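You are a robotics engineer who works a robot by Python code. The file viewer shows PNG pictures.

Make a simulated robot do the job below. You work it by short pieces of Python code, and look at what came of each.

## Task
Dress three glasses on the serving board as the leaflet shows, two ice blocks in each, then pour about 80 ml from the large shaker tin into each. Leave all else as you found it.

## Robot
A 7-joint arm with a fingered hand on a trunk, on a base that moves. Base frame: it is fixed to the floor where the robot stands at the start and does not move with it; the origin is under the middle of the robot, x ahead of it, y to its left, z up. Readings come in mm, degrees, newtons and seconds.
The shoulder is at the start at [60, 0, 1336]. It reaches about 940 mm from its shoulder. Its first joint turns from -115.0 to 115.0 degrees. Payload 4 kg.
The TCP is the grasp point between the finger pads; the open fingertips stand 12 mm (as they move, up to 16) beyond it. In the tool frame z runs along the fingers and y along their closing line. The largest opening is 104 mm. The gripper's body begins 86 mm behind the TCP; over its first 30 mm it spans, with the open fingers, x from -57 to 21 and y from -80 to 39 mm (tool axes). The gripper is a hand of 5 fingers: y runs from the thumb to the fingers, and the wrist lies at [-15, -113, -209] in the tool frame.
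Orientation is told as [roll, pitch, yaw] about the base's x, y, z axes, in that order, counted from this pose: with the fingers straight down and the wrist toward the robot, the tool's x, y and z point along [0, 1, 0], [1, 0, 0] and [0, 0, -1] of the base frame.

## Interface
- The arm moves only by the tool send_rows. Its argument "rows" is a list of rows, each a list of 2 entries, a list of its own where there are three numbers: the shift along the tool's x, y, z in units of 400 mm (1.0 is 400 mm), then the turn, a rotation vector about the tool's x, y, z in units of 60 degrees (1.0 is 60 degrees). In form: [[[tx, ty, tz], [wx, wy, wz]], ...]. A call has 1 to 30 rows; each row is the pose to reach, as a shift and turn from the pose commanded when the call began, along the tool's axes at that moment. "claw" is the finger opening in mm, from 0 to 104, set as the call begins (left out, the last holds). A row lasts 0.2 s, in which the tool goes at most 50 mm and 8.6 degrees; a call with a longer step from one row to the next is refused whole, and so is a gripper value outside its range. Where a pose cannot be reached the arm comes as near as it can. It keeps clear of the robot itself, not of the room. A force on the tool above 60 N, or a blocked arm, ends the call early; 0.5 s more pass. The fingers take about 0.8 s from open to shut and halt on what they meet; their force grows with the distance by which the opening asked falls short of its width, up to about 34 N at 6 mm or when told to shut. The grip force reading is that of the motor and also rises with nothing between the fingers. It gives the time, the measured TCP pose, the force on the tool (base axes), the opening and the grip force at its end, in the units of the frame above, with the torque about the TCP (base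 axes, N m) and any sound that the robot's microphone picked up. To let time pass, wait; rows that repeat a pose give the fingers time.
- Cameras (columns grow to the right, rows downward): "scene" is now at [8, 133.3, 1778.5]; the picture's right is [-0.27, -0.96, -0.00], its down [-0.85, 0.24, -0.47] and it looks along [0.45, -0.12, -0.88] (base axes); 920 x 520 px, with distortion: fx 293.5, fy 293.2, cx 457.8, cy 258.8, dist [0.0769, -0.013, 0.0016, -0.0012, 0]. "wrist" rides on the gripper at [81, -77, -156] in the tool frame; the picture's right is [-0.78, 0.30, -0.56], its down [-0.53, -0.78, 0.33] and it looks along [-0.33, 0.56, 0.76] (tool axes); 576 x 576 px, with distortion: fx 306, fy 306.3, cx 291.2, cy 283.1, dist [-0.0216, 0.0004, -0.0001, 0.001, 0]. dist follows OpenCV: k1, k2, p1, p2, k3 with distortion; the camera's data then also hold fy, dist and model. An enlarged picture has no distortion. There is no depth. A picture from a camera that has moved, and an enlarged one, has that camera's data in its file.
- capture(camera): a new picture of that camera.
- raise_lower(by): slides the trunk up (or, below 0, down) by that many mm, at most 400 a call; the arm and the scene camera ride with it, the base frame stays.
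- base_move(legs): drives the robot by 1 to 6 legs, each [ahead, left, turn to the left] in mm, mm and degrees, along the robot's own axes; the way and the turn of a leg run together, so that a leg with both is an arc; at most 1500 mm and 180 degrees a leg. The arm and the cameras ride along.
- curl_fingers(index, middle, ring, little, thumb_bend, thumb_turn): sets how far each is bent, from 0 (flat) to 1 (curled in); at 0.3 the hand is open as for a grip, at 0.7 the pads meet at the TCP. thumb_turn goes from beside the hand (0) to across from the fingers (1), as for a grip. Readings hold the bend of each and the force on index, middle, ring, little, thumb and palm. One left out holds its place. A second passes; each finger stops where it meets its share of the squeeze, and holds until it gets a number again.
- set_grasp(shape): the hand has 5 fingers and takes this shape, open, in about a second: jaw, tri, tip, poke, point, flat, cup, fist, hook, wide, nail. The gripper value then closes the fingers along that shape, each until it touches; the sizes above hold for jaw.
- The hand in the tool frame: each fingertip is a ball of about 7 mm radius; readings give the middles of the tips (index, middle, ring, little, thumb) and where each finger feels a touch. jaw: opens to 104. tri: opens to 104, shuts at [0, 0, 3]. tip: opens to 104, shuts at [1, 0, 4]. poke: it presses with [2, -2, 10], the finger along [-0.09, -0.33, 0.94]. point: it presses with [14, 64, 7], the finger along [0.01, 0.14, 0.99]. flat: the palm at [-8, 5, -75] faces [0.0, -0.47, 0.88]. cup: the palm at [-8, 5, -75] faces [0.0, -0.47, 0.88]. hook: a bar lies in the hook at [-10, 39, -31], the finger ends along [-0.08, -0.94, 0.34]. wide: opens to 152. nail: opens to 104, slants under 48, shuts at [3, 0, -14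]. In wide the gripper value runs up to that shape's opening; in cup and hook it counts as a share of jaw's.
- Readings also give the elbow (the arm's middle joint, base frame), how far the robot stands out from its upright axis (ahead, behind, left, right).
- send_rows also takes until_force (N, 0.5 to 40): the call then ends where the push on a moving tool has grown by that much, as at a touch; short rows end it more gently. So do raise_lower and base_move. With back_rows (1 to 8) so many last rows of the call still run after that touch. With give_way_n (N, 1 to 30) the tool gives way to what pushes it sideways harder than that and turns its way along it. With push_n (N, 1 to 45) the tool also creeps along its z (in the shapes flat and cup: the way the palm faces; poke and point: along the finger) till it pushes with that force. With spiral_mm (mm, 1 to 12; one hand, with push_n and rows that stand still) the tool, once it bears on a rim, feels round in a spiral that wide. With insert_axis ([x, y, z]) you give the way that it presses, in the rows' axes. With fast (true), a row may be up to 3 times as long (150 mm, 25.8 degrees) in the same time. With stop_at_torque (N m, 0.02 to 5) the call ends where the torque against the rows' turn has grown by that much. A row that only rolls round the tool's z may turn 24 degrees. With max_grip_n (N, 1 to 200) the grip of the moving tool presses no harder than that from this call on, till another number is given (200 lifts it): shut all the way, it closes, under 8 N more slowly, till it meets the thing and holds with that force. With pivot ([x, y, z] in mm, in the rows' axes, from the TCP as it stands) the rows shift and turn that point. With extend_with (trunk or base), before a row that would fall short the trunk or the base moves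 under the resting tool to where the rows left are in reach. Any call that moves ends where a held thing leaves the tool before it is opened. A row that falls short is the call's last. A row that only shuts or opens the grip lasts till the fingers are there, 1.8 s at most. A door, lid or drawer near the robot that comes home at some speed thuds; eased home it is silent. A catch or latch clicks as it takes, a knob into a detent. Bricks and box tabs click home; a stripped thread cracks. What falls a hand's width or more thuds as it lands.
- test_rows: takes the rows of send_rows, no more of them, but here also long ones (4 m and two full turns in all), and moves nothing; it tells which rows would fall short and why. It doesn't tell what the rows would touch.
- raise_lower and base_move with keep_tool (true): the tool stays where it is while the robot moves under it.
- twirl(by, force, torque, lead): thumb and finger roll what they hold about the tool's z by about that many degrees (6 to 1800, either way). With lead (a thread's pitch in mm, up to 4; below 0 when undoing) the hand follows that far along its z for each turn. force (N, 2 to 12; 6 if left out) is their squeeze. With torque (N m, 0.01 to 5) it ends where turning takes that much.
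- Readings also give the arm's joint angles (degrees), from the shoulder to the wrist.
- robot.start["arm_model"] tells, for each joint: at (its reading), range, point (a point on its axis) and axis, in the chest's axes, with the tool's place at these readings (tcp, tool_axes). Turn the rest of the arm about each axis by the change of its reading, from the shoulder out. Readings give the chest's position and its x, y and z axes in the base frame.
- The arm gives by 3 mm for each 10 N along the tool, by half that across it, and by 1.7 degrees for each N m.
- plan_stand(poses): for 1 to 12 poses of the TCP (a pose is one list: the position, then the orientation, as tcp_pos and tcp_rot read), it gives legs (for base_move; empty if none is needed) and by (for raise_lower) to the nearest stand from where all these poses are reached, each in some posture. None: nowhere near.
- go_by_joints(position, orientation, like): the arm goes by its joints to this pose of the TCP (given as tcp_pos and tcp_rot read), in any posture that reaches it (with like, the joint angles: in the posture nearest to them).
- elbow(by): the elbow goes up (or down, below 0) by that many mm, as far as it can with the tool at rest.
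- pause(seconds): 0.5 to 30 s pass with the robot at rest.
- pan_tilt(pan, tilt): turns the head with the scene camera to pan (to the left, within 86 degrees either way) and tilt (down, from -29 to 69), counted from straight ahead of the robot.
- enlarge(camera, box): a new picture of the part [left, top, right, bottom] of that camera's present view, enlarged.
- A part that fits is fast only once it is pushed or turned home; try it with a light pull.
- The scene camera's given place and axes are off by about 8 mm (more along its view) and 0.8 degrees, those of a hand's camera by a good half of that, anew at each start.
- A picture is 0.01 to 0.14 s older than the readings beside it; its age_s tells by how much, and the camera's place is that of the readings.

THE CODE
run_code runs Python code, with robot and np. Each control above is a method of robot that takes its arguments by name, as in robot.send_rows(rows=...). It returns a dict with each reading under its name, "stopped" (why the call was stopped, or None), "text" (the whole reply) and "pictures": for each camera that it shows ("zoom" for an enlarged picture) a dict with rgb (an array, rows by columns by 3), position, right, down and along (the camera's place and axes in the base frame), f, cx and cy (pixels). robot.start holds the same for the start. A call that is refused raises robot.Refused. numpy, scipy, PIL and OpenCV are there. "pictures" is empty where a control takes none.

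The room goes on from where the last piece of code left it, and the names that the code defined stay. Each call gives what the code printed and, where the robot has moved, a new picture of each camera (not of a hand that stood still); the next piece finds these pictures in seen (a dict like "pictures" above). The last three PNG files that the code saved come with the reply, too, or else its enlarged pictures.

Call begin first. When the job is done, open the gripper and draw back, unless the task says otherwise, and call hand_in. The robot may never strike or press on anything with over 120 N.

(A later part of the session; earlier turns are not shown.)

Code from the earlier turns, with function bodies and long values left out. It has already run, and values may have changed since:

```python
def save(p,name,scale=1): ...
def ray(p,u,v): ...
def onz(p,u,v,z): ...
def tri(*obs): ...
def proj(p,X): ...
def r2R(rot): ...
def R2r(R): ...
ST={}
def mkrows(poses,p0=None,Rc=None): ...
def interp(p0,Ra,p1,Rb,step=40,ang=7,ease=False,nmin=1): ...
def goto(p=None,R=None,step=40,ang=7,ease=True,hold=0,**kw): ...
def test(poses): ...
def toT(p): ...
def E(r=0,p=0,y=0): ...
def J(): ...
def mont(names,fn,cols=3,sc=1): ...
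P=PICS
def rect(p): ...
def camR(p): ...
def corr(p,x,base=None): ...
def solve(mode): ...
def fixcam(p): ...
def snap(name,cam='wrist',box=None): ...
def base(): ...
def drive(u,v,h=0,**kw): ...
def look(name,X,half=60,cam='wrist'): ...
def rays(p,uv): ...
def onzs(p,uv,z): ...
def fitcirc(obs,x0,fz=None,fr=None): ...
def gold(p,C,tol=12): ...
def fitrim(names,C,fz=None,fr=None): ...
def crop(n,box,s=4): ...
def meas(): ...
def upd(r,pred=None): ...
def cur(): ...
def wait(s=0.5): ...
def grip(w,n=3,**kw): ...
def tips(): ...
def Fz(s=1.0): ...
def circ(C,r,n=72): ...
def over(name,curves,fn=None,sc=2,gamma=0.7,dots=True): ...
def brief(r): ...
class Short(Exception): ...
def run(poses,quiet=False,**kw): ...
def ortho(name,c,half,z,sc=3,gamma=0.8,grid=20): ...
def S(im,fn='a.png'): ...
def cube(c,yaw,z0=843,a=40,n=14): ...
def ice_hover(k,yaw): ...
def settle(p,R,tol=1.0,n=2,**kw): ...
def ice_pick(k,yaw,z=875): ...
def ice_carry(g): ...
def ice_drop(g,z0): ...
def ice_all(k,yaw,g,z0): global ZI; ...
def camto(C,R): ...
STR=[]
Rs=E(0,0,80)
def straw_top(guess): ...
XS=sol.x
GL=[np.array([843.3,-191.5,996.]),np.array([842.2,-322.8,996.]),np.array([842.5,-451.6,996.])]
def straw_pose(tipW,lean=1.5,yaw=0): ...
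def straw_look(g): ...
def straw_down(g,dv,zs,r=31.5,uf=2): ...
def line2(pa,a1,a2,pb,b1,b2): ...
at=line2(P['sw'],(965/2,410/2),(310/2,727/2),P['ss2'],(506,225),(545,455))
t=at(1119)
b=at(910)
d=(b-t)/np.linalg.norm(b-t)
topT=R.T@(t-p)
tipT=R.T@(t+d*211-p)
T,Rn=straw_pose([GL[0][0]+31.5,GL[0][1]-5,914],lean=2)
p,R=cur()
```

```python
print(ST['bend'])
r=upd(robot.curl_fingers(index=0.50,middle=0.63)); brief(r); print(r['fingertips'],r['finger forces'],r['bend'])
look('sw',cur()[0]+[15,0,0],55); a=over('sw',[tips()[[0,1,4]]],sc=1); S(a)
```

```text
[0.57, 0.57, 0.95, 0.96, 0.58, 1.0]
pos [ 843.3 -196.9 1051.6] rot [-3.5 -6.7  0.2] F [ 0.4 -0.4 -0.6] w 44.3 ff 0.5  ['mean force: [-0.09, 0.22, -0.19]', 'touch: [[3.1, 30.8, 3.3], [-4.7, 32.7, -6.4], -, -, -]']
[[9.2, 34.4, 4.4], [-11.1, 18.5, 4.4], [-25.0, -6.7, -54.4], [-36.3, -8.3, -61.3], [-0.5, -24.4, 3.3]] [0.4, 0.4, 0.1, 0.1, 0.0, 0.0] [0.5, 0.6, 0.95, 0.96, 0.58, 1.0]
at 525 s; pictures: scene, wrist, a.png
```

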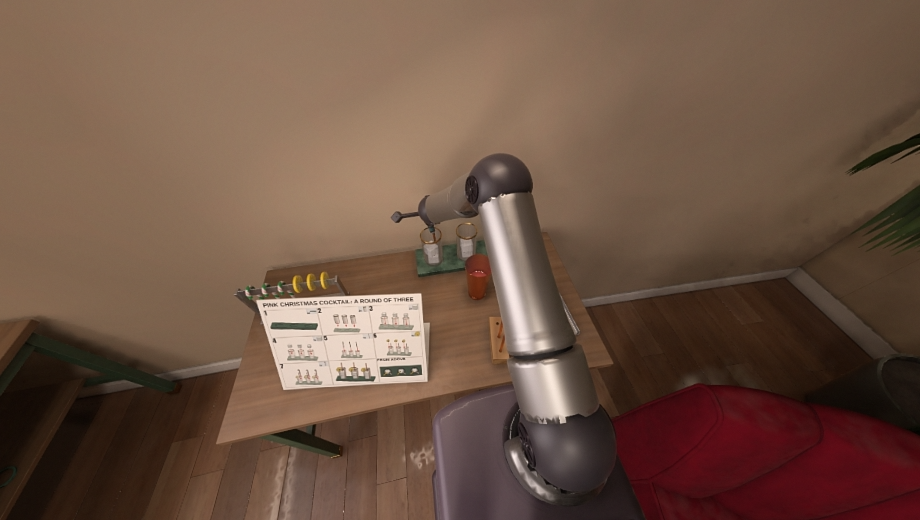

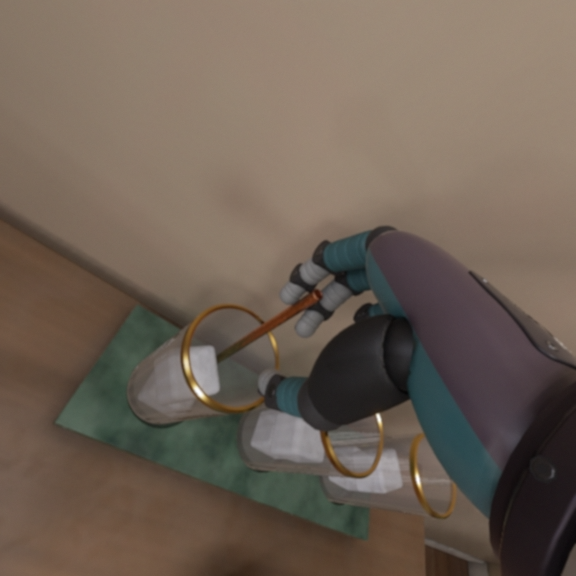

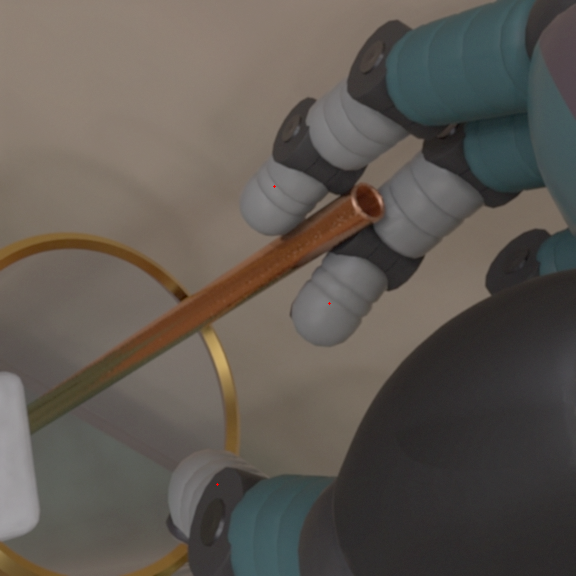

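```python
r=upd(robot.curl_fingers(index=0.40,middle=0.66)); brief(r); print(r['fingertips'],r['finger forces'],r['bend'])
p,R=cur(); r=goto(p+[0,0,45],step=12,until_force=2); wait(); print(ST['finger forces'])
goto([800,-290,1130],E(0,0,0)); wait()
look('sw',GL[0]+[15,0,-20],110); look('ss',GL[0]+[0,0,-10],100,'scene'); P['ss']=corr(P['ss'],XS)
a=over('sw',[circ(GL[0],37.7)],sc=1);b=over('ss',[circ(GL[0],37.7)],sc=1); S(np.hstack([a,np.vstack([b,np.zeros((58,920,3),np.uint8)])]))
```

```text
pos [ 843.3 -196.9 1051.7] rot [-3.5 -6.7  0.2] F [-0.3 -0.3  0.1] w 55.4 ff 0.1  ['mean force: [0.2, -0.42, 0.29]']
[[5.4, 44.9, 4.6], [-12.1, 15.8, 5.6], [-25.0, -6.7, -54.4], [-36.3, -8.3, -61.3], [-0.5, -24.4, 3.3]] [0.1, 0.0, 0.1, 0.0, 0.1, 0.0] [0.41, 0.63, 0.95, 0.96, 0.58, 1.0]
pos [ 842.8 -196.5 1096.1] rot [-3.5 -6.7  0.2] F [-0.4  0.4  0.3] w 56.7 ff 0.1  
[0.1, 0.1, 0.1, 0.1, 0.1, 0.0]
pos [ 800.4 -290.1 1129.8] rot [-0.  -0.1 -0. ] F [-0.4  0.3  0.4] w 56.7 ff 0.1
at 531 s; pictures: scene, wrist, a.png
```

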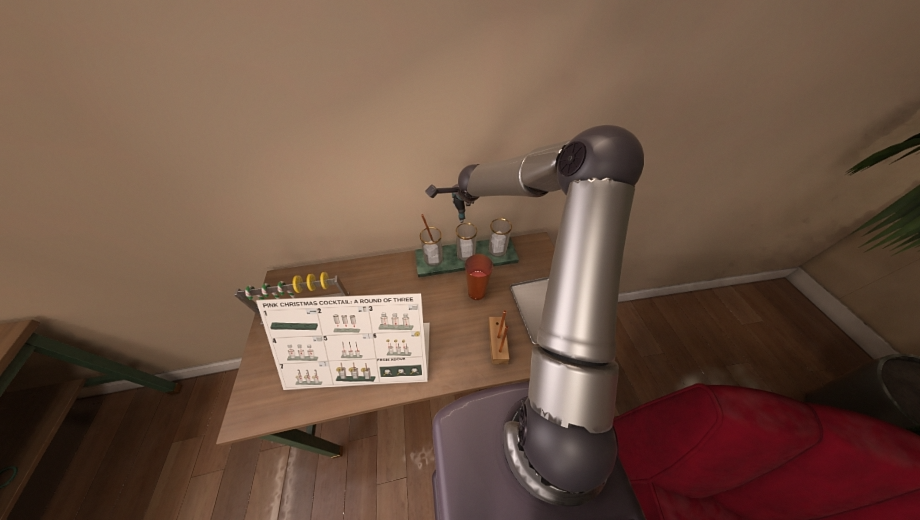

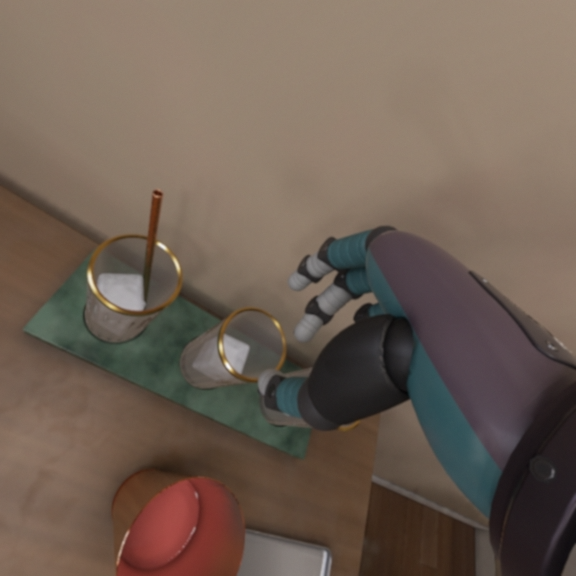

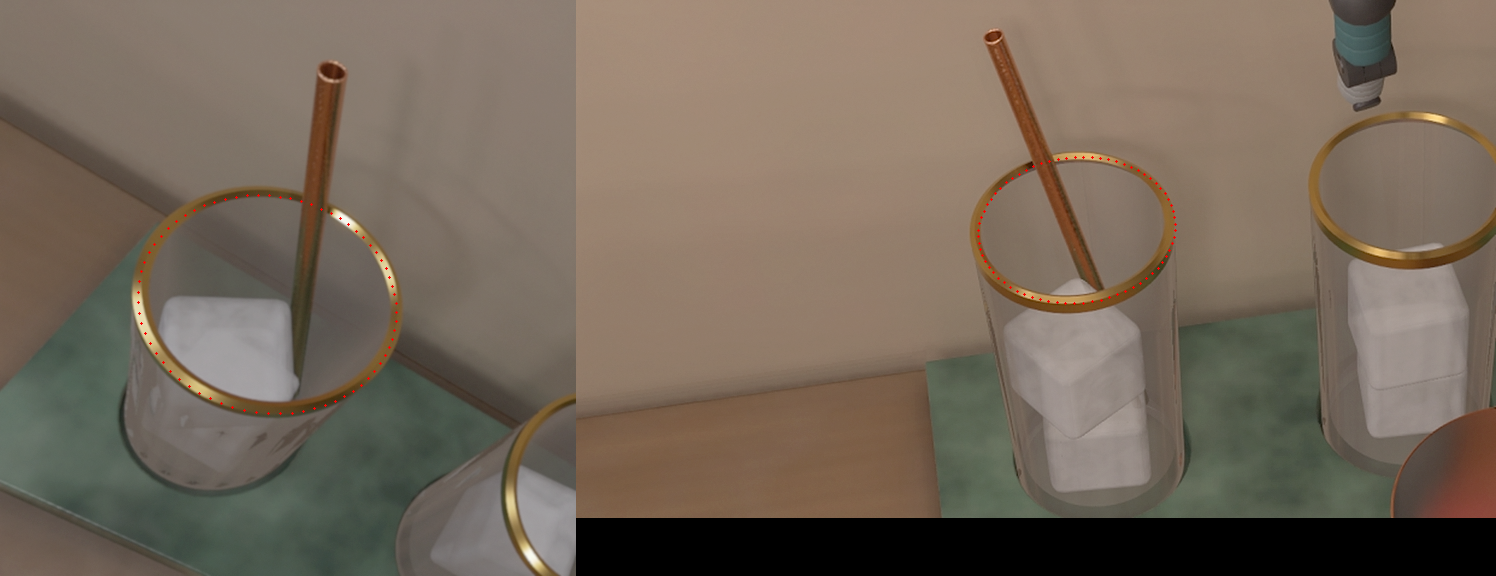

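```python
t,e=tri((P['sw'],332,72),(P['ss'],993-576,36)); print('top',t,e)
at=line2(P['sw'],(332,72),(298,375),P['ss'],(993-576,36),(1094-576,280)); d=at(900)-at(t[2]); d/=np.linalg.norm(d); print('tip',(at(t[2])+d*211-GL[0]*[1,1,0]).round(1))
STOP=[t]
goto([700,-350,1150],E(0,0,20),quiet=True)
r=upd(robot.set_grasp(shape='tri'))
def straw_hover(k):
    X=STR[k]; T=np.array([X[0],X[1],1080.])-Rs[:,1]*2.5
    goto(T+[0,0,50],Rs,claw=30,quiet=True); goto(T,Rs,quiet=True); settle(T,Rs,tol=.7); J(); wait(); print(ST['fingertips'])
    look('sh',X,40); return over('sh',[circ(X,4,24),tips()[[0,1,4]]],sc=1)
S(straw_hover(1))
```

```text
top [ 883.5 -170.5 1062.5] [0.5, 0.5]
plane angle 15.0
tip [ 28.4 -19.4 856. ]
joints [85.2, 81.1, 77.5, 120.0, -54.6, 52.5, -62.6] elbow [ 185. -663. 1382.] trunk [-908.0, 82.0]
[[9.5, 21.5, 3.6], [-8.0, 22.0, 3.7], [-25.0, -7.3, -55.7], [-36.3, -8.3, -61.3], [-0.3, -22.3, 2.8]]
at 540 s; pictures: scene, wrist, a.png
```

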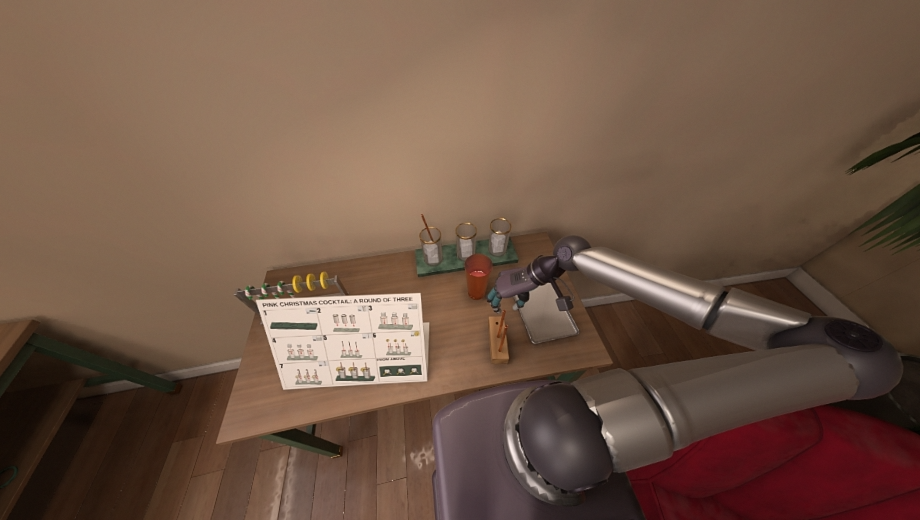

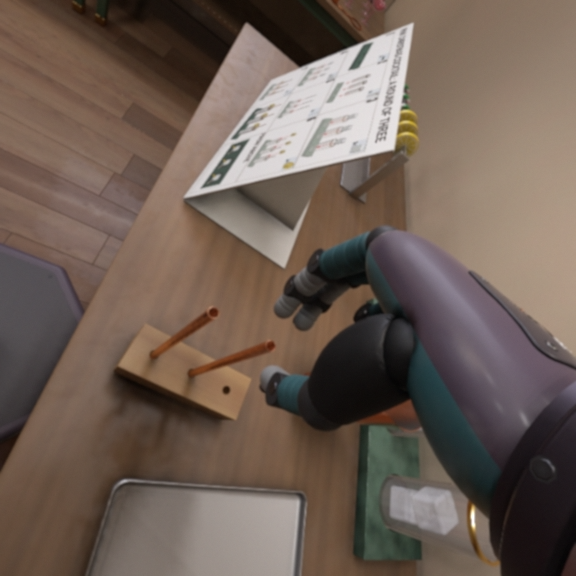

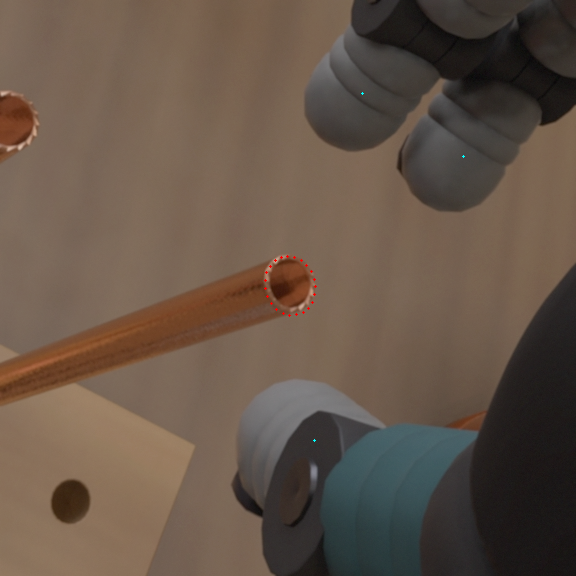

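```python
def straw_pick(k):
    X=STR[k]; T=np.array([X[0],X[1],1042.])-Rs[:,1]*2.0
    r=goto(T,Rs,step=12,until_force=2,hold=1); assert not r['stopped']; settle(T,Rs,tol=.7)
    grip(12,n=3); r=grip(2.5,n=6,max_grip_n=3)
    return T
T=straw_pick(1)
print(Fz(1),ST['fingertips'],ST['finger forces'])
```

```text
pos [ 473.8 -360.7 1042.1] rot [ 0.  -0.1 80.1] F [0.4 0.1 0.2] w 30.6 ff 0.1  
pos [ 473.8 -361.4 1041.3] rot [ 0.1  0.1 79.9] F [-0.7  0.2  0.3] w 11.7 ff 0.0  ['mean force: [-0.05, 0.13, 0.11]']
   tips [[8.9, 13.3, 4.2], [-8.9, 12.9, 4.1], [-25.2, -7.4, -54.4], [-36.3, -8.3, -61.3], [-0.5, -13.6, 3.4]] ff [0.0, 0.0, 0.0, 0.0, 0.0, 0.0]
pos [ 473.7 -361.5 1041.2] rot [ 0.2  0.1 79.8] F [ 0.7  0.  -0.5] w 3.4 ff 0.0  ['mean force: [0.01, 0.06, 0.12]']
   tips [[8.6, 9.2, 3.3], [-8.9, 8.8, 3.8], [-25.2, -7.4, -54.4], [-36.3, -8.3, -61.3], [-0.1, -8.2, 3.2]] ff [0.0, 0.2, 0.1, 0.0, 0.0, 0.0]
(array([ 0.03, -0.  ,  0.01]), array([-0.004, -0.009,  0.04 ])) [[8.6, 9.2, 3.3], [-8.9, 8.8, 3.8], [-25.2, -7.4, -54.4], [-36.3, -8.3, -61.3], [-0.1, -8.2, 3.2]] [0.0, 0.1, 0.1, 0.1, 0.1, 0.0]
at 548 s; pictures: scene, wrist
```

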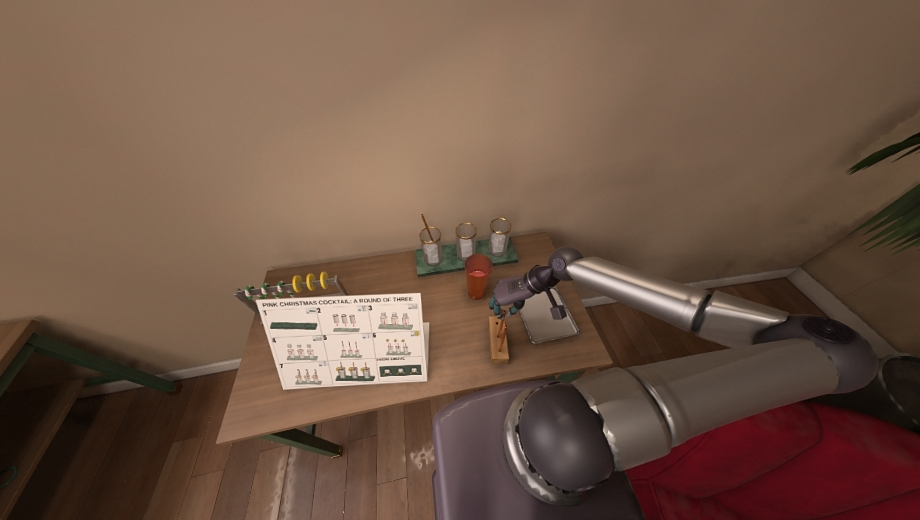

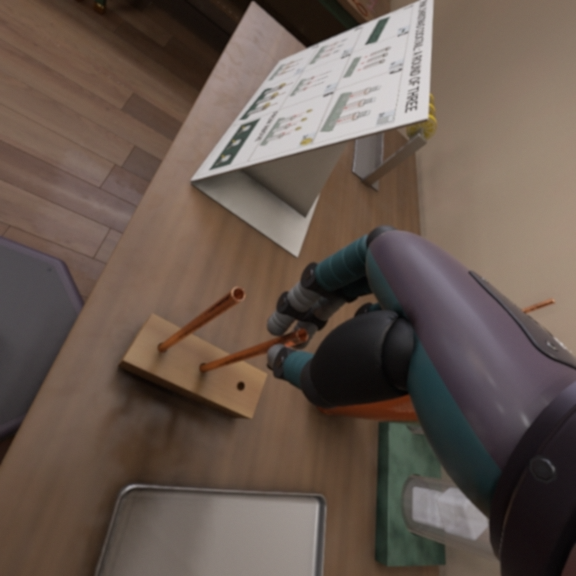

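```python
r=grip(0,n=6,max_grip_n=3)
for i in range(2): print(Fz(1),ST['fingertips'],ST['finger forces'],ST['finger_force'])
```

```text
pos [ 473.6 -361.5 1041.1] rot [ 0.2  0.1 79.8] F [-0.2 -0.6 -0.5] w 0.0 ff 3.4  ['mean force: [0.12, -0.01, 0.4]', 'touch: [[4.2, 3.7, 4.1], [-4.0, 3.5, 3.5], -, -, [1.5, -1.5, 2.9]]']
   tips [[9.2, 5.8, 5.2], [-9.3, 4.1, 3.8], [-24.4, -5.7, -60.5], [-36.1, -7.3, -66.2], [0.3, -7.0, 2.9]] ff [2.4, 2.6, 0.0, 0.1, 3.1, 0.0]
(array([ 0.04, -0.1 , -0.01]), array([-0.014,  0.017, -0.03 ])) [[9.2, 5.8, 5.2], [-9.3, 4.1, 3.8], [-24.4, -5.7, -60.5], [-36.1, -7.3, -66.2], [0.3, -7.0, 2.9]] [2.4, 2.7, 0.1, 0.0, 3.2, 0.0] 3.0
(array([-0.2 ,  0.05, -0.1 ]), array([-0.005,  0.013,  0.03 ])) [[9.2, 5.8, 5.2], [-9.3, 4.1, 3.8], [-24.4, -5.7, -60.5], [-36.1, -7.3, -66.2], [0.3, -7.0, 2.9]] [2.5, 2.8, 0.1, 0.0, 3.3, 0.1] 3.3
at 552 s; pictures: scene, wrist
```

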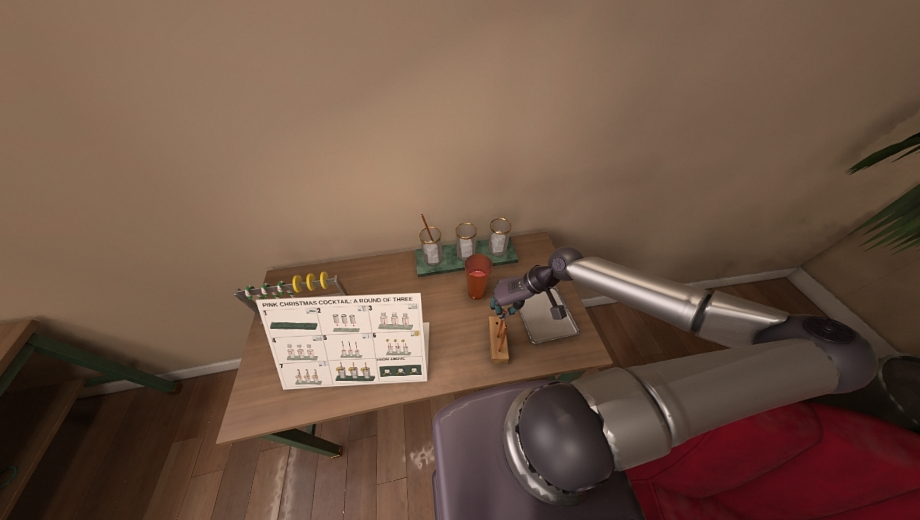

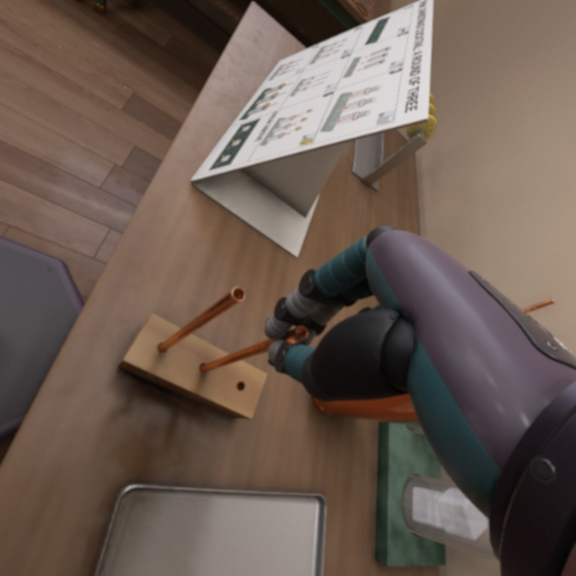

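```python
def straw_carry(g):
    global tipT,topT
    p,R=cur()
    r=goto(p+[0,0,60],step=10,until_force=2.5,quiet=True); assert not r['stopped']
    goto(p+[0,0,195],step=25); print(ST['finger forces'],ST['fingertips'])
    topT=np.array([0,2.5,-15.]); tipT=np.array([0,2.5,196.])
    T,Rn=straw_pose(GL[g]+[12,0,45])
    goto([640,-380,1238],E(0,0,45),step=30,quiet=True); goto(T,Rn,step=30); J(); wait(1); print(ST['finger forces'],ST['fingertips'])
    straw_look(g)
straw_carry(1)
```

```text
pos [ 473.1 -361.9 1235.8] rot [ 0.2  0.1 79.8] F [ 0.6  0.1 -0.2] w 0.0 ff 2.9  ['touch: [[3.8, 3.3, 4.1], [-4.3, 2.8, 3.9], -, -, [0.9, 0.0, 3.3]]']
[2.4, 2.8, 0.0, 0.1, 3.0, 0.1] [[9.2, 5.8, 5.2], [-9.3, 4.1, 3.8], [-24.4, -5.7, -60.5], [-36.1, -7.3, -66.2], [0.3, -7.0, 2.9]]
pos [ 846.6 -322.8 1236.3] rot [-0.1 -1.5  0.1] F [ 0.3  0.6 -0.8] w 0.0 ff 3.2  ['touch: [[4.4, 3.8, 3.9], [-3.8, 2.9, 4.5], -, -, [0.6, -0.4, 3.0]]']
joints [26.4, 51.7, 46.2, 68.6, -54.3, 37.8, 28.4] elbow [ 408. -439. 1544.] trunk [-904.0, 86.0]
[2.4, 2.8, 0.1, 0.1, 2.8, 0.0] [[9.2, 5.8, 5.2], [-9.3, 4.1, 3.8], [-24.4, -5.7, -60.5], [-36.1, -7.3, -66.2], [-0.5, -5.7, 4.1]]
at 564 s; pictures: scene, wrist, a.png
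```

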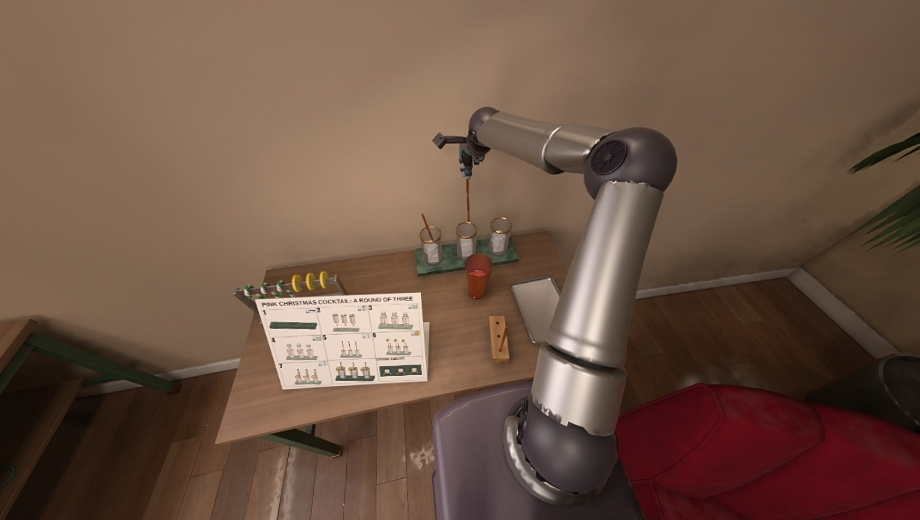

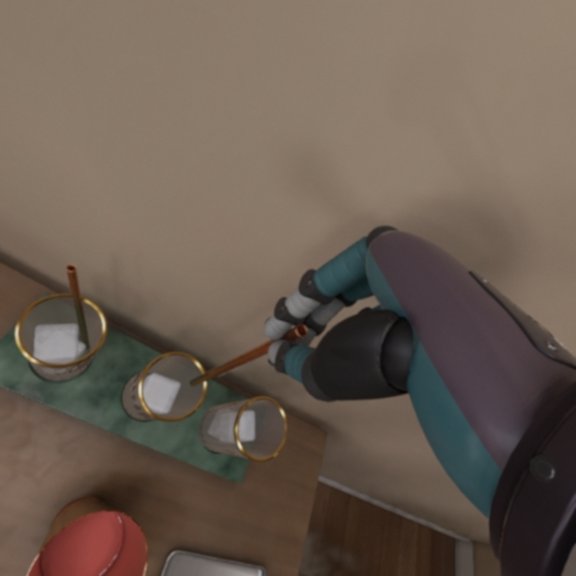

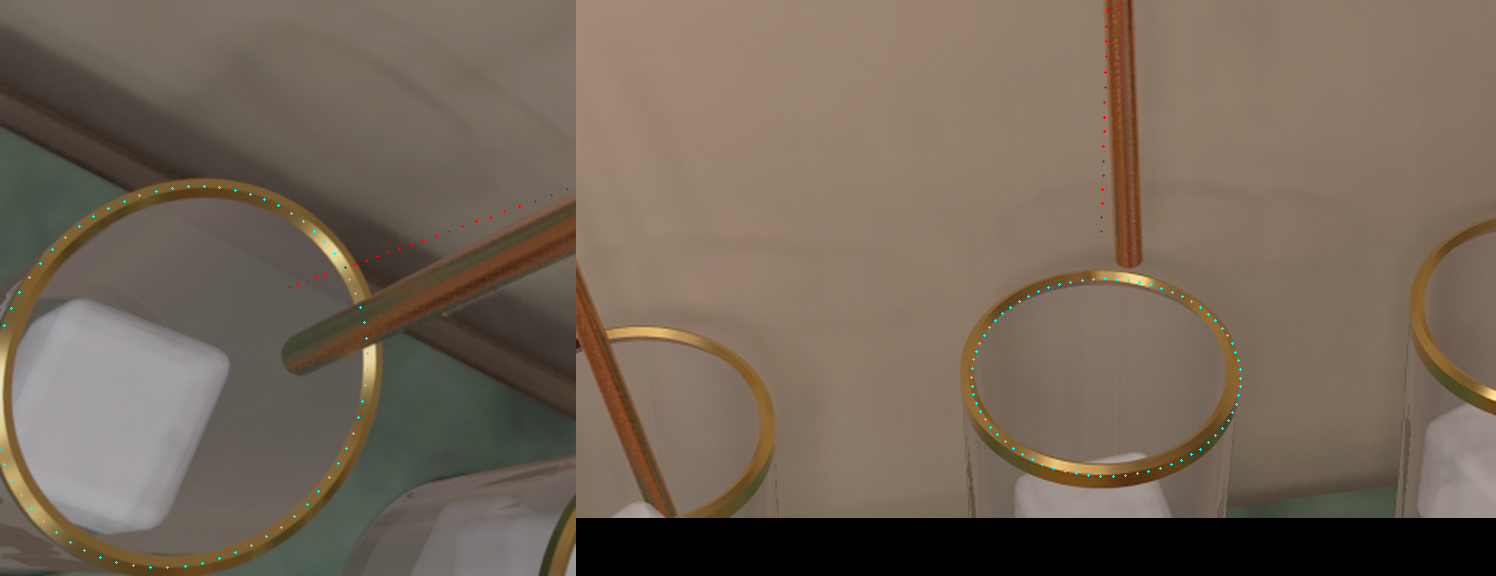

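```python
def settip(w,s):
    global tipT
    tip,e=tri((P['ss'],s[0]-576,s[1]),(P['sw'],*w)); p,R=cur(); t1=R.T@(tip-p)
    o,d=ray(P['sw'],*w); top=p+R@topT; b=d@(o-top); t=-b+np.sqrt(b*b-((o-top)@(o-top)-211**2)); t2=R.T@(o+d*t-p)
    print('tri',t1.round(1),e,'len',t2.round(1)); tipT=t2
settip((297,358),(1129,259))
T,Rn=straw_pose(GL[1]+[18,0,15],lean=2); goto(T,Rn,step=15,ang=4,quiet=True)
T,Rn=straw_pose(GL[1]+[24,0,-38],lean=2); r=goto(T,Rn,step=15,until_force=2); wait(); print(ST['finger forces'])
straw_look(1)
```

```text
tri [ -6.7  -8.4 196.2] [1.1, 1.1] len [ -7.7  -8.4 195.6]
pos [ 857.7 -322.4 1153.6] rot [ 2.  -4.9 -0.1] F [-1.1  0.   0.8] w 0.0 ff 3.2  ['touch: [[4.2, 3.4, 3.9], [-3.8, 2.8, 3.9], -, -, [1.4, -0.9, 2.8]]']
[2.5, 2.7, 0.0, 0.0, 2.8, 0.0]
at 568 s; pictures: scene, wrist, a.png
```

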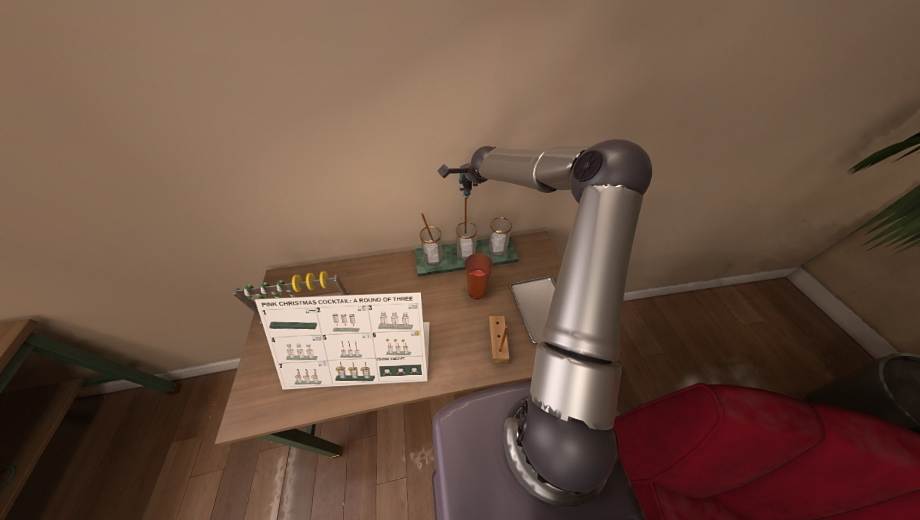

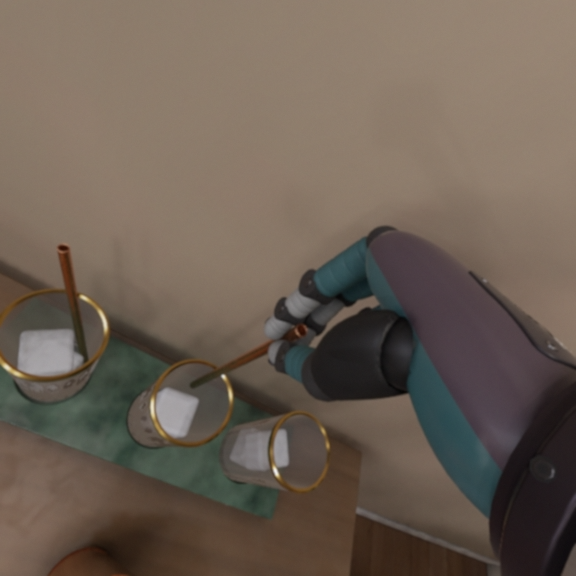

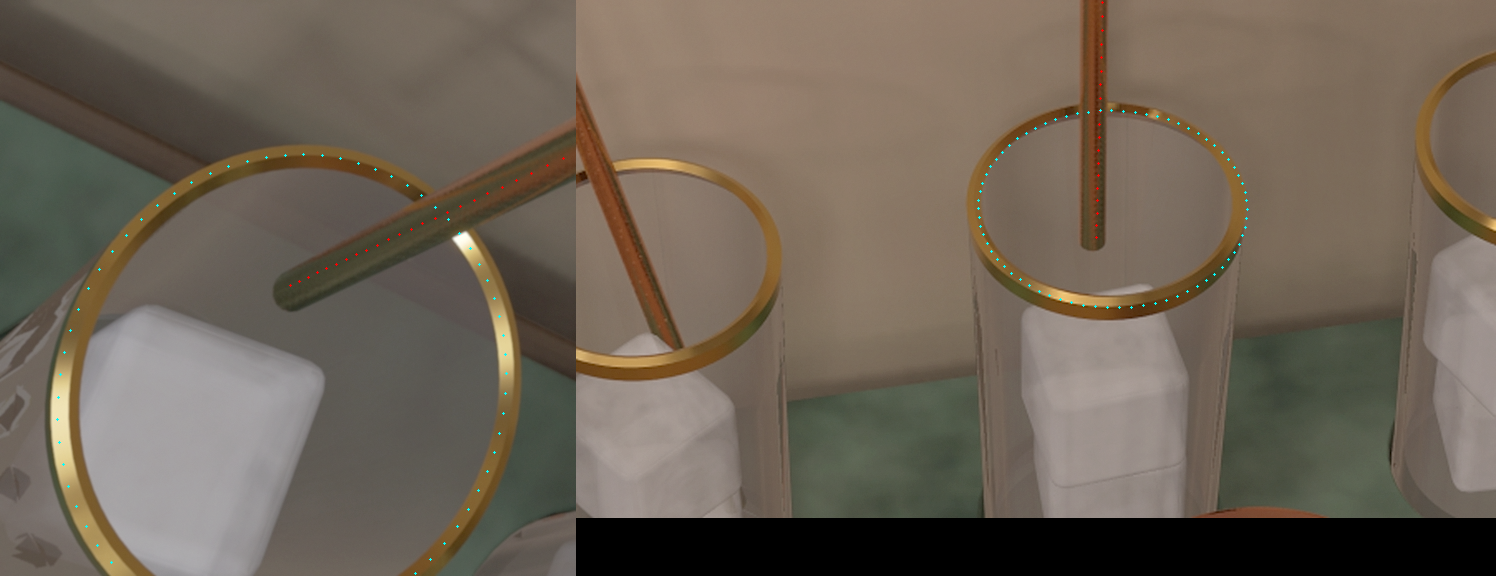

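```python
settip((290,293),(1093,242))
T,Rn=straw_pose([GL[1][0]+31,GL[1][1],950],lean=2); goto(T,Rn,step=6,quiet=True)
r=straw_down(1,0,np.arange(946,848,-4),r=32,uf=1.5); print(Fz(1)); straw_look(1); p,R=cur(); print(p+R@tipT,ST['finger forces'])
```

```text
tri [ -7.3 -10.  195.5] [0.9, 0.9] len [ -8.3  -9.8 195.5]
pos [ 866.9 -322.4 1057.7] rot [ 2.3 -5.6 -0. ] F [0.4 0.1 0.2] w 0.0 ff 2.5 STOP stopped in row 24: the force on the tool changed by as much as was asked; the commanded pose now lies on the r ['touch: [[4.6, 5.7, 3.5], [-3.5, 4.6, 2.0], -, -, [0.1, 0.5, 3.8]]']
(array([ 0.04, -0.22, -0.37]), array([-0.02 ,  0.053,  0.03 ]))
[ 876.25471611 -322.86241661  862.06884911] [3.0, 3.3, 0.0, 0.0, 2.1, 0.0]
at 576 s; pictures: scene, wrist, a.png
```

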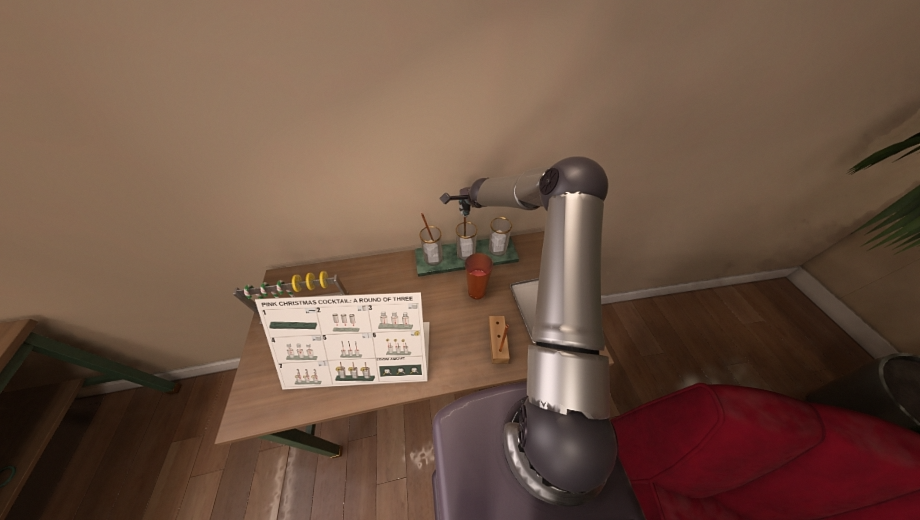

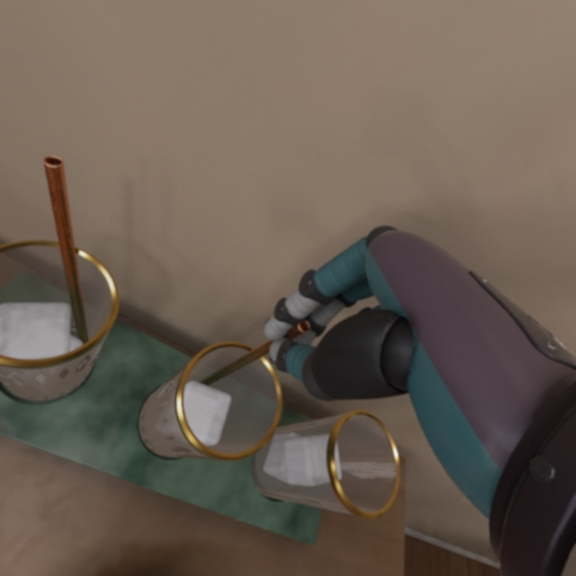

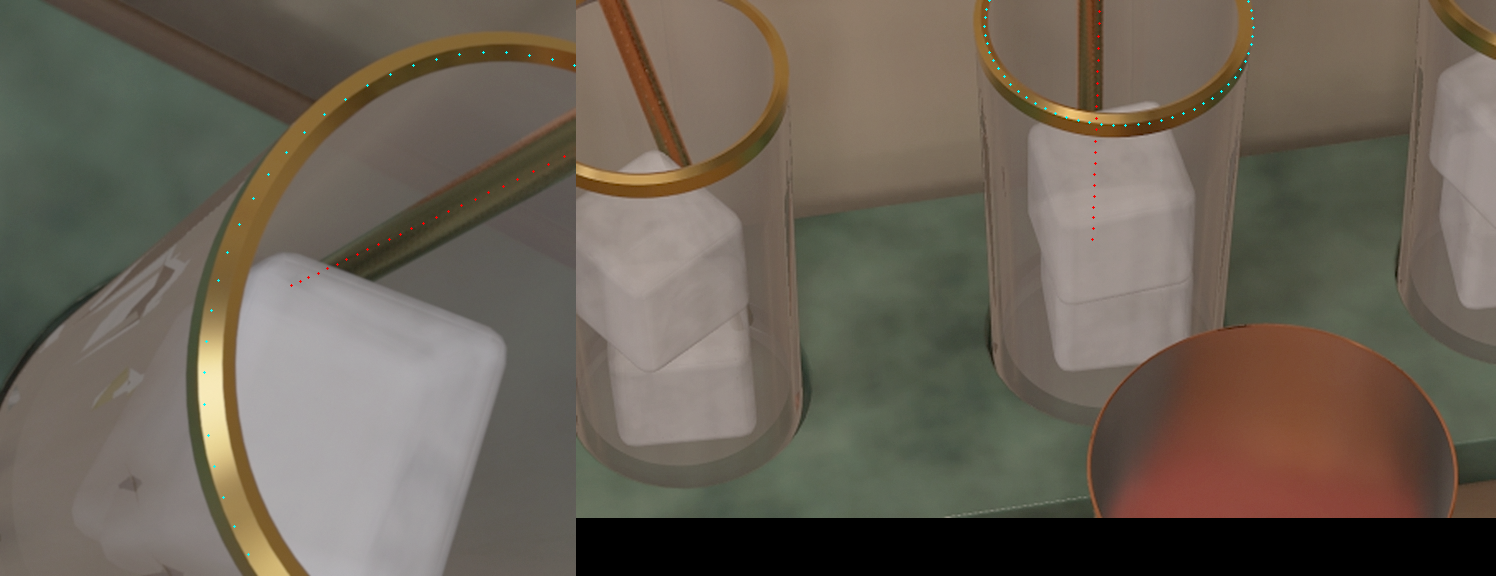

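```python
def straw_release(g):
    print(ST['bend'])
    r=upd(robot.curl_fingers(index=0.52,thumb_bend=0.55)); print(r['fingertips'],r['finger forces'],r['bend'])
    assert max(r['finger forces'])<0.8
    p,R=cur(); r=goto(p+[0,0,45],step=12,until_force=2); wait(); print(ST['finger forces'])
    assert max(ST['finger forces'])<0.4
    goto([800,GL[g][1]-95,1140],E(0,0,0)); wait()
    look('sw',GL[g]+[15,0,-20],110); look('ss',GL[g]+[0,0,-10],100,'scene'); P['ss']=corr(P['ss'],XS)
    a=over('sw',[circ(GL[g],37.7)],sc=1);b=over('ss',[circ(GL[g],37.7)],sc=1); S(np.hstack([a,np.vstack([b,np.zeros((58,920,3),np.uint8)])]))
straw_release(1)
```

```text
[0.7, 0.71, 0.98, 0.99, 0.7, 1.0]
[[10.1, 11.8, 4.9], [-8.5, 3.5, 2.9], [-24.4, -5.7, -60.5], [-36.1, -7.3, -66.2], [-0.4, -14.3, 3.3]] [0.3, 0.2, 0.0, 0.0, 0.0, 0.1] [0.64, 0.71, 0.98, 0.99, 0.66, 1.0]
pos [ 866.5 -321.5 1102.7] rot [ 2.3 -5.6 -0. ] F [-0.5  0.4 -0.5] w 34.0 ff 0.0  
[0.0, 0.0, 0.1, 0.0, 0.1, 0.0]
pos [ 799.4 -418.2 1139.8] rot [ 0.2  0.  -0. ] F [-0.4  0.2 -0.4] w 39.2 ff 0.0
at 583 s; pictures: scene, wrist, a.png
```

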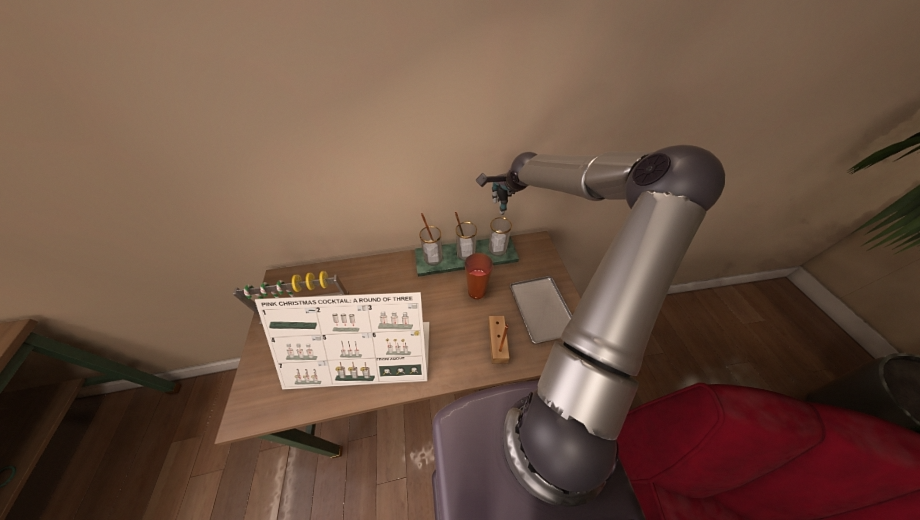

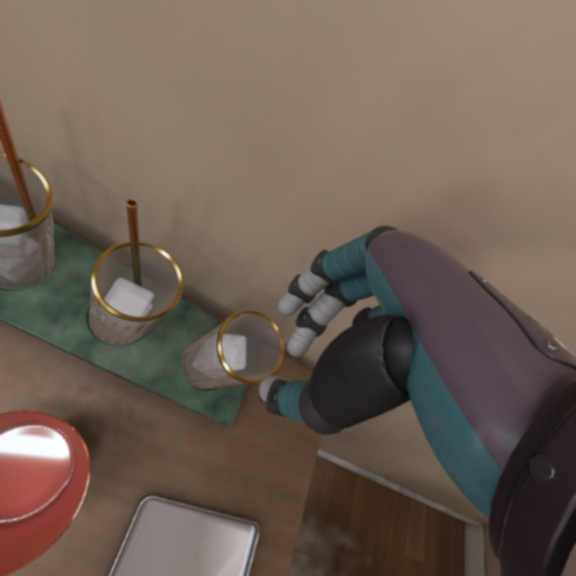

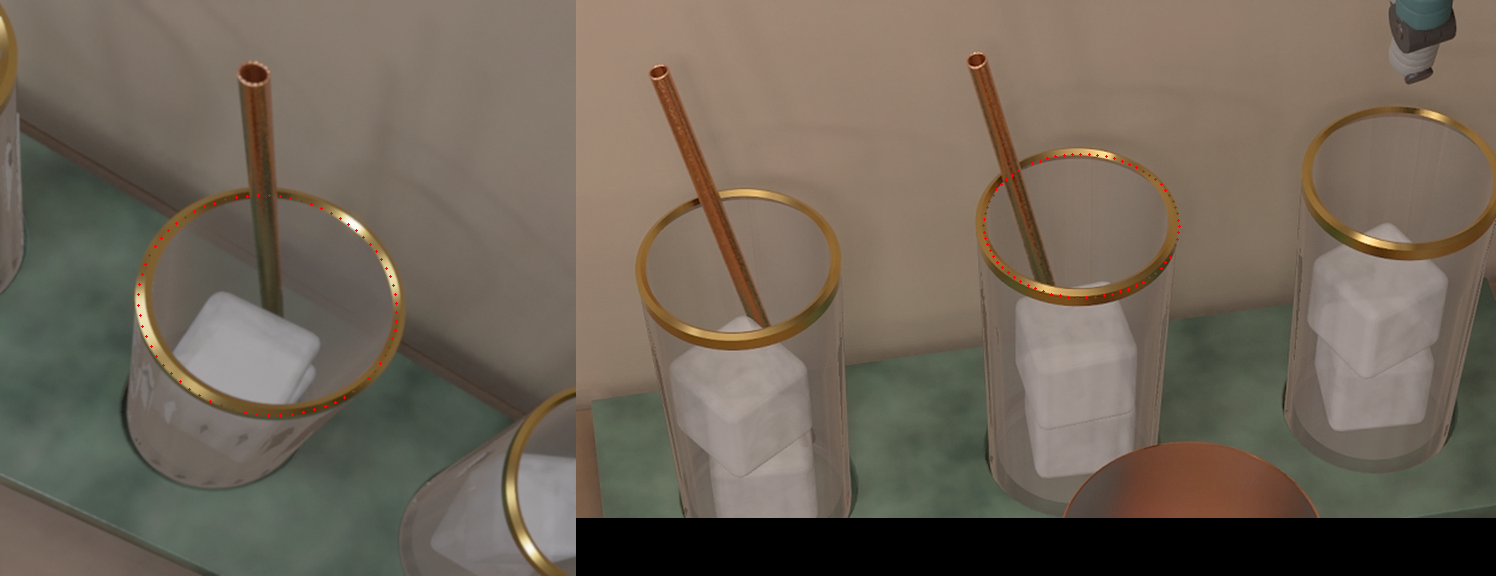

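```python
t,e=tri((P['sw'],254,73),(P['ss'],977-576,60)); print('top',t,e); STOP.append(t)
goto([700,-400,1150],E(0,0,20),quiet=True)
r=upd(robot.set_grasp(shape='tri'))
im=straw_hover(2); S(im,'b.png')
X=STR[2]; T=np.array([X[0],X[1],1042.])-Rs[:,1]*2.0
r=goto(T,Rs,step=12,until_force=2,hold=1); assert not r['stopped']; settle(T,Rs,tol=.7)
grip(12,n=3); r=grip(0,n=6,max_grip_n=3); wait(1); print(ST['fingertips'],ST['finger forces'])
```

```text
top [ 868.2 -287.5 1063.5] [0.3, 0.3]
joints [91.0, 78.6, 77.4, 127.6, -54.7, 50.6, -61.8] elbow [ 150. -660. 1392.] trunk [-903.0, 87.0]
[[9.2, 21.9, 3.5], [-9.3, 22.3, 4.2], [-25.7, -6.7, -54.9], [-37.0, -8.4, -61.8], [-0.3, -23.4, 2.8]]
pos [ 429.6 -353.9 1042.2] rot [-0.1  0.  79.9] F [-1.1 -0.4  0.2] w 30.9 ff 0.2  
pos [ 430.  -354.3 1042.2] rot [-0.2  0.  79.8] F [ 0.5 -0.2  0.4] w 13.1 ff 0.0  ['mean force: [0.29, 0.16, -0.02]']
   tips [[8.1, 13.2, 4.7], [-9.0, 14.0, 3.4], [-24.8, -6.4, -55.8], [-37.0, -8.4, -61.8], [0.5, -14.3, 2.4]] ff [0.0, 0.1, 0.0, 0.0, 0.1, 0.0]
pos [ 429.9 -354.3 1042.2] rot [-0.3  0.  79.7] F [-0.3 -0.4  0.1] w 0.1 ff 2.7  ['mean force: [-0.1, -0.11, 0.06]', 'touch: [[4.0, 3.8, 3.9], [-4.2, 2.0, 3.9], -, -, [0.5, -1.5, 3.3]]']
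   tips [[9.5, 5.1, 3.3], [-8.9, 2.6, 3.6], [-25.3, -5.2, -59.6], [-36.3, -7.5, -65.9], [-0.3, -7.8, 2.8]] ff [3.1, 3.1, 0.0, 0.0, 3.4, 0.1]
[[9.5, 5.1, 3.3], [-8.9, 2.6, 3.6], [-25.3, -5.2, -59.6], [-36.3, -7.5, -65.9], [-0.3, -7.8, 2.8]] [3.0, 3.1, 0.0, 0.0, 3.4, 0.0]
at 599 s; pictures: scene, wrist, b.png
```

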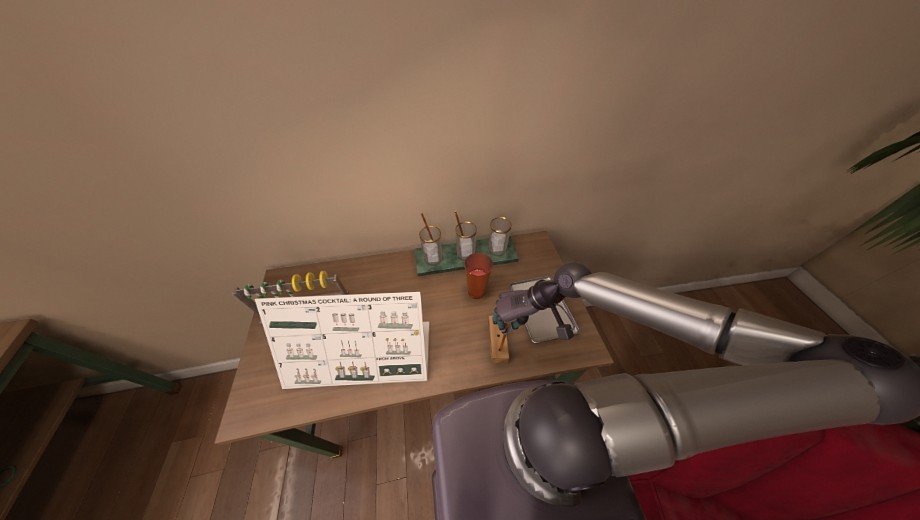

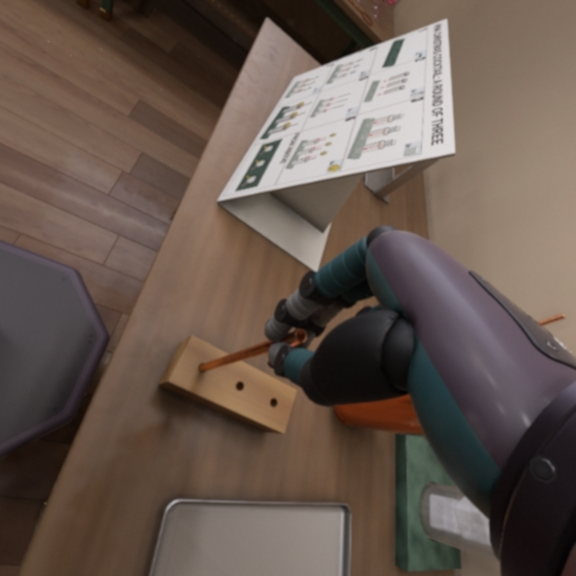

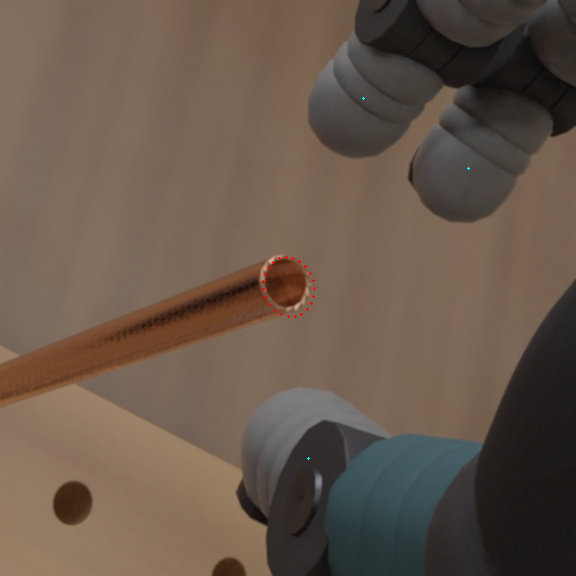

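```python
straw_carry(2)
```

```text
pos [ 432.1 -352.3 1236.5] rot [-0.4  0.  79.7] F [ 0.8  0.4 -0.6] w 0.1 ff 3.4  ['touch: [[4.2, 2.9, 4.3], [-4.7, 2.8, 3.6], -, -, [-0.7, -2.0, 3.2]]']
[3.0, 3.2, 0.1, 0.0, 3.3, 0.0] [[9.5, 5.1, 3.3], [-8.9, 2.6, 3.6], [-25.3, -5.2, -59.6], [-36.3, -7.5, -65.9], [-0.3, -7.8, 2.8]]
pos [ 846.5 -450.6 1236.4] rot [-0.1 -1.5  0.1] F [-0.3 -0.3 -0.1] w 0.1 ff 3.4  ['touch: [[4.2, 3.5, 3.9], [-3.9, 2.3, 3.6], -, -, [0.8, -2.2, 3.0]]']
joints [39.9, 57.1, 53.7, 63.0, -50.2, 40.7, 10.1] elbow [ 386. -506. 1509.] trunk [-903.0, 87.0]
[2.9, 3.2, 0.0, 0.0, 3.2, 0.1] [[9.5, 5.1, 3.3], [-8.9, 2.6, 3.6], [-25.3, -5.2, -59.6], [-36.3, -7.5, -65.9], [-0.3, -7.8, 2.8]]
at 612 s; pictures: scene, wrist, a.png
```

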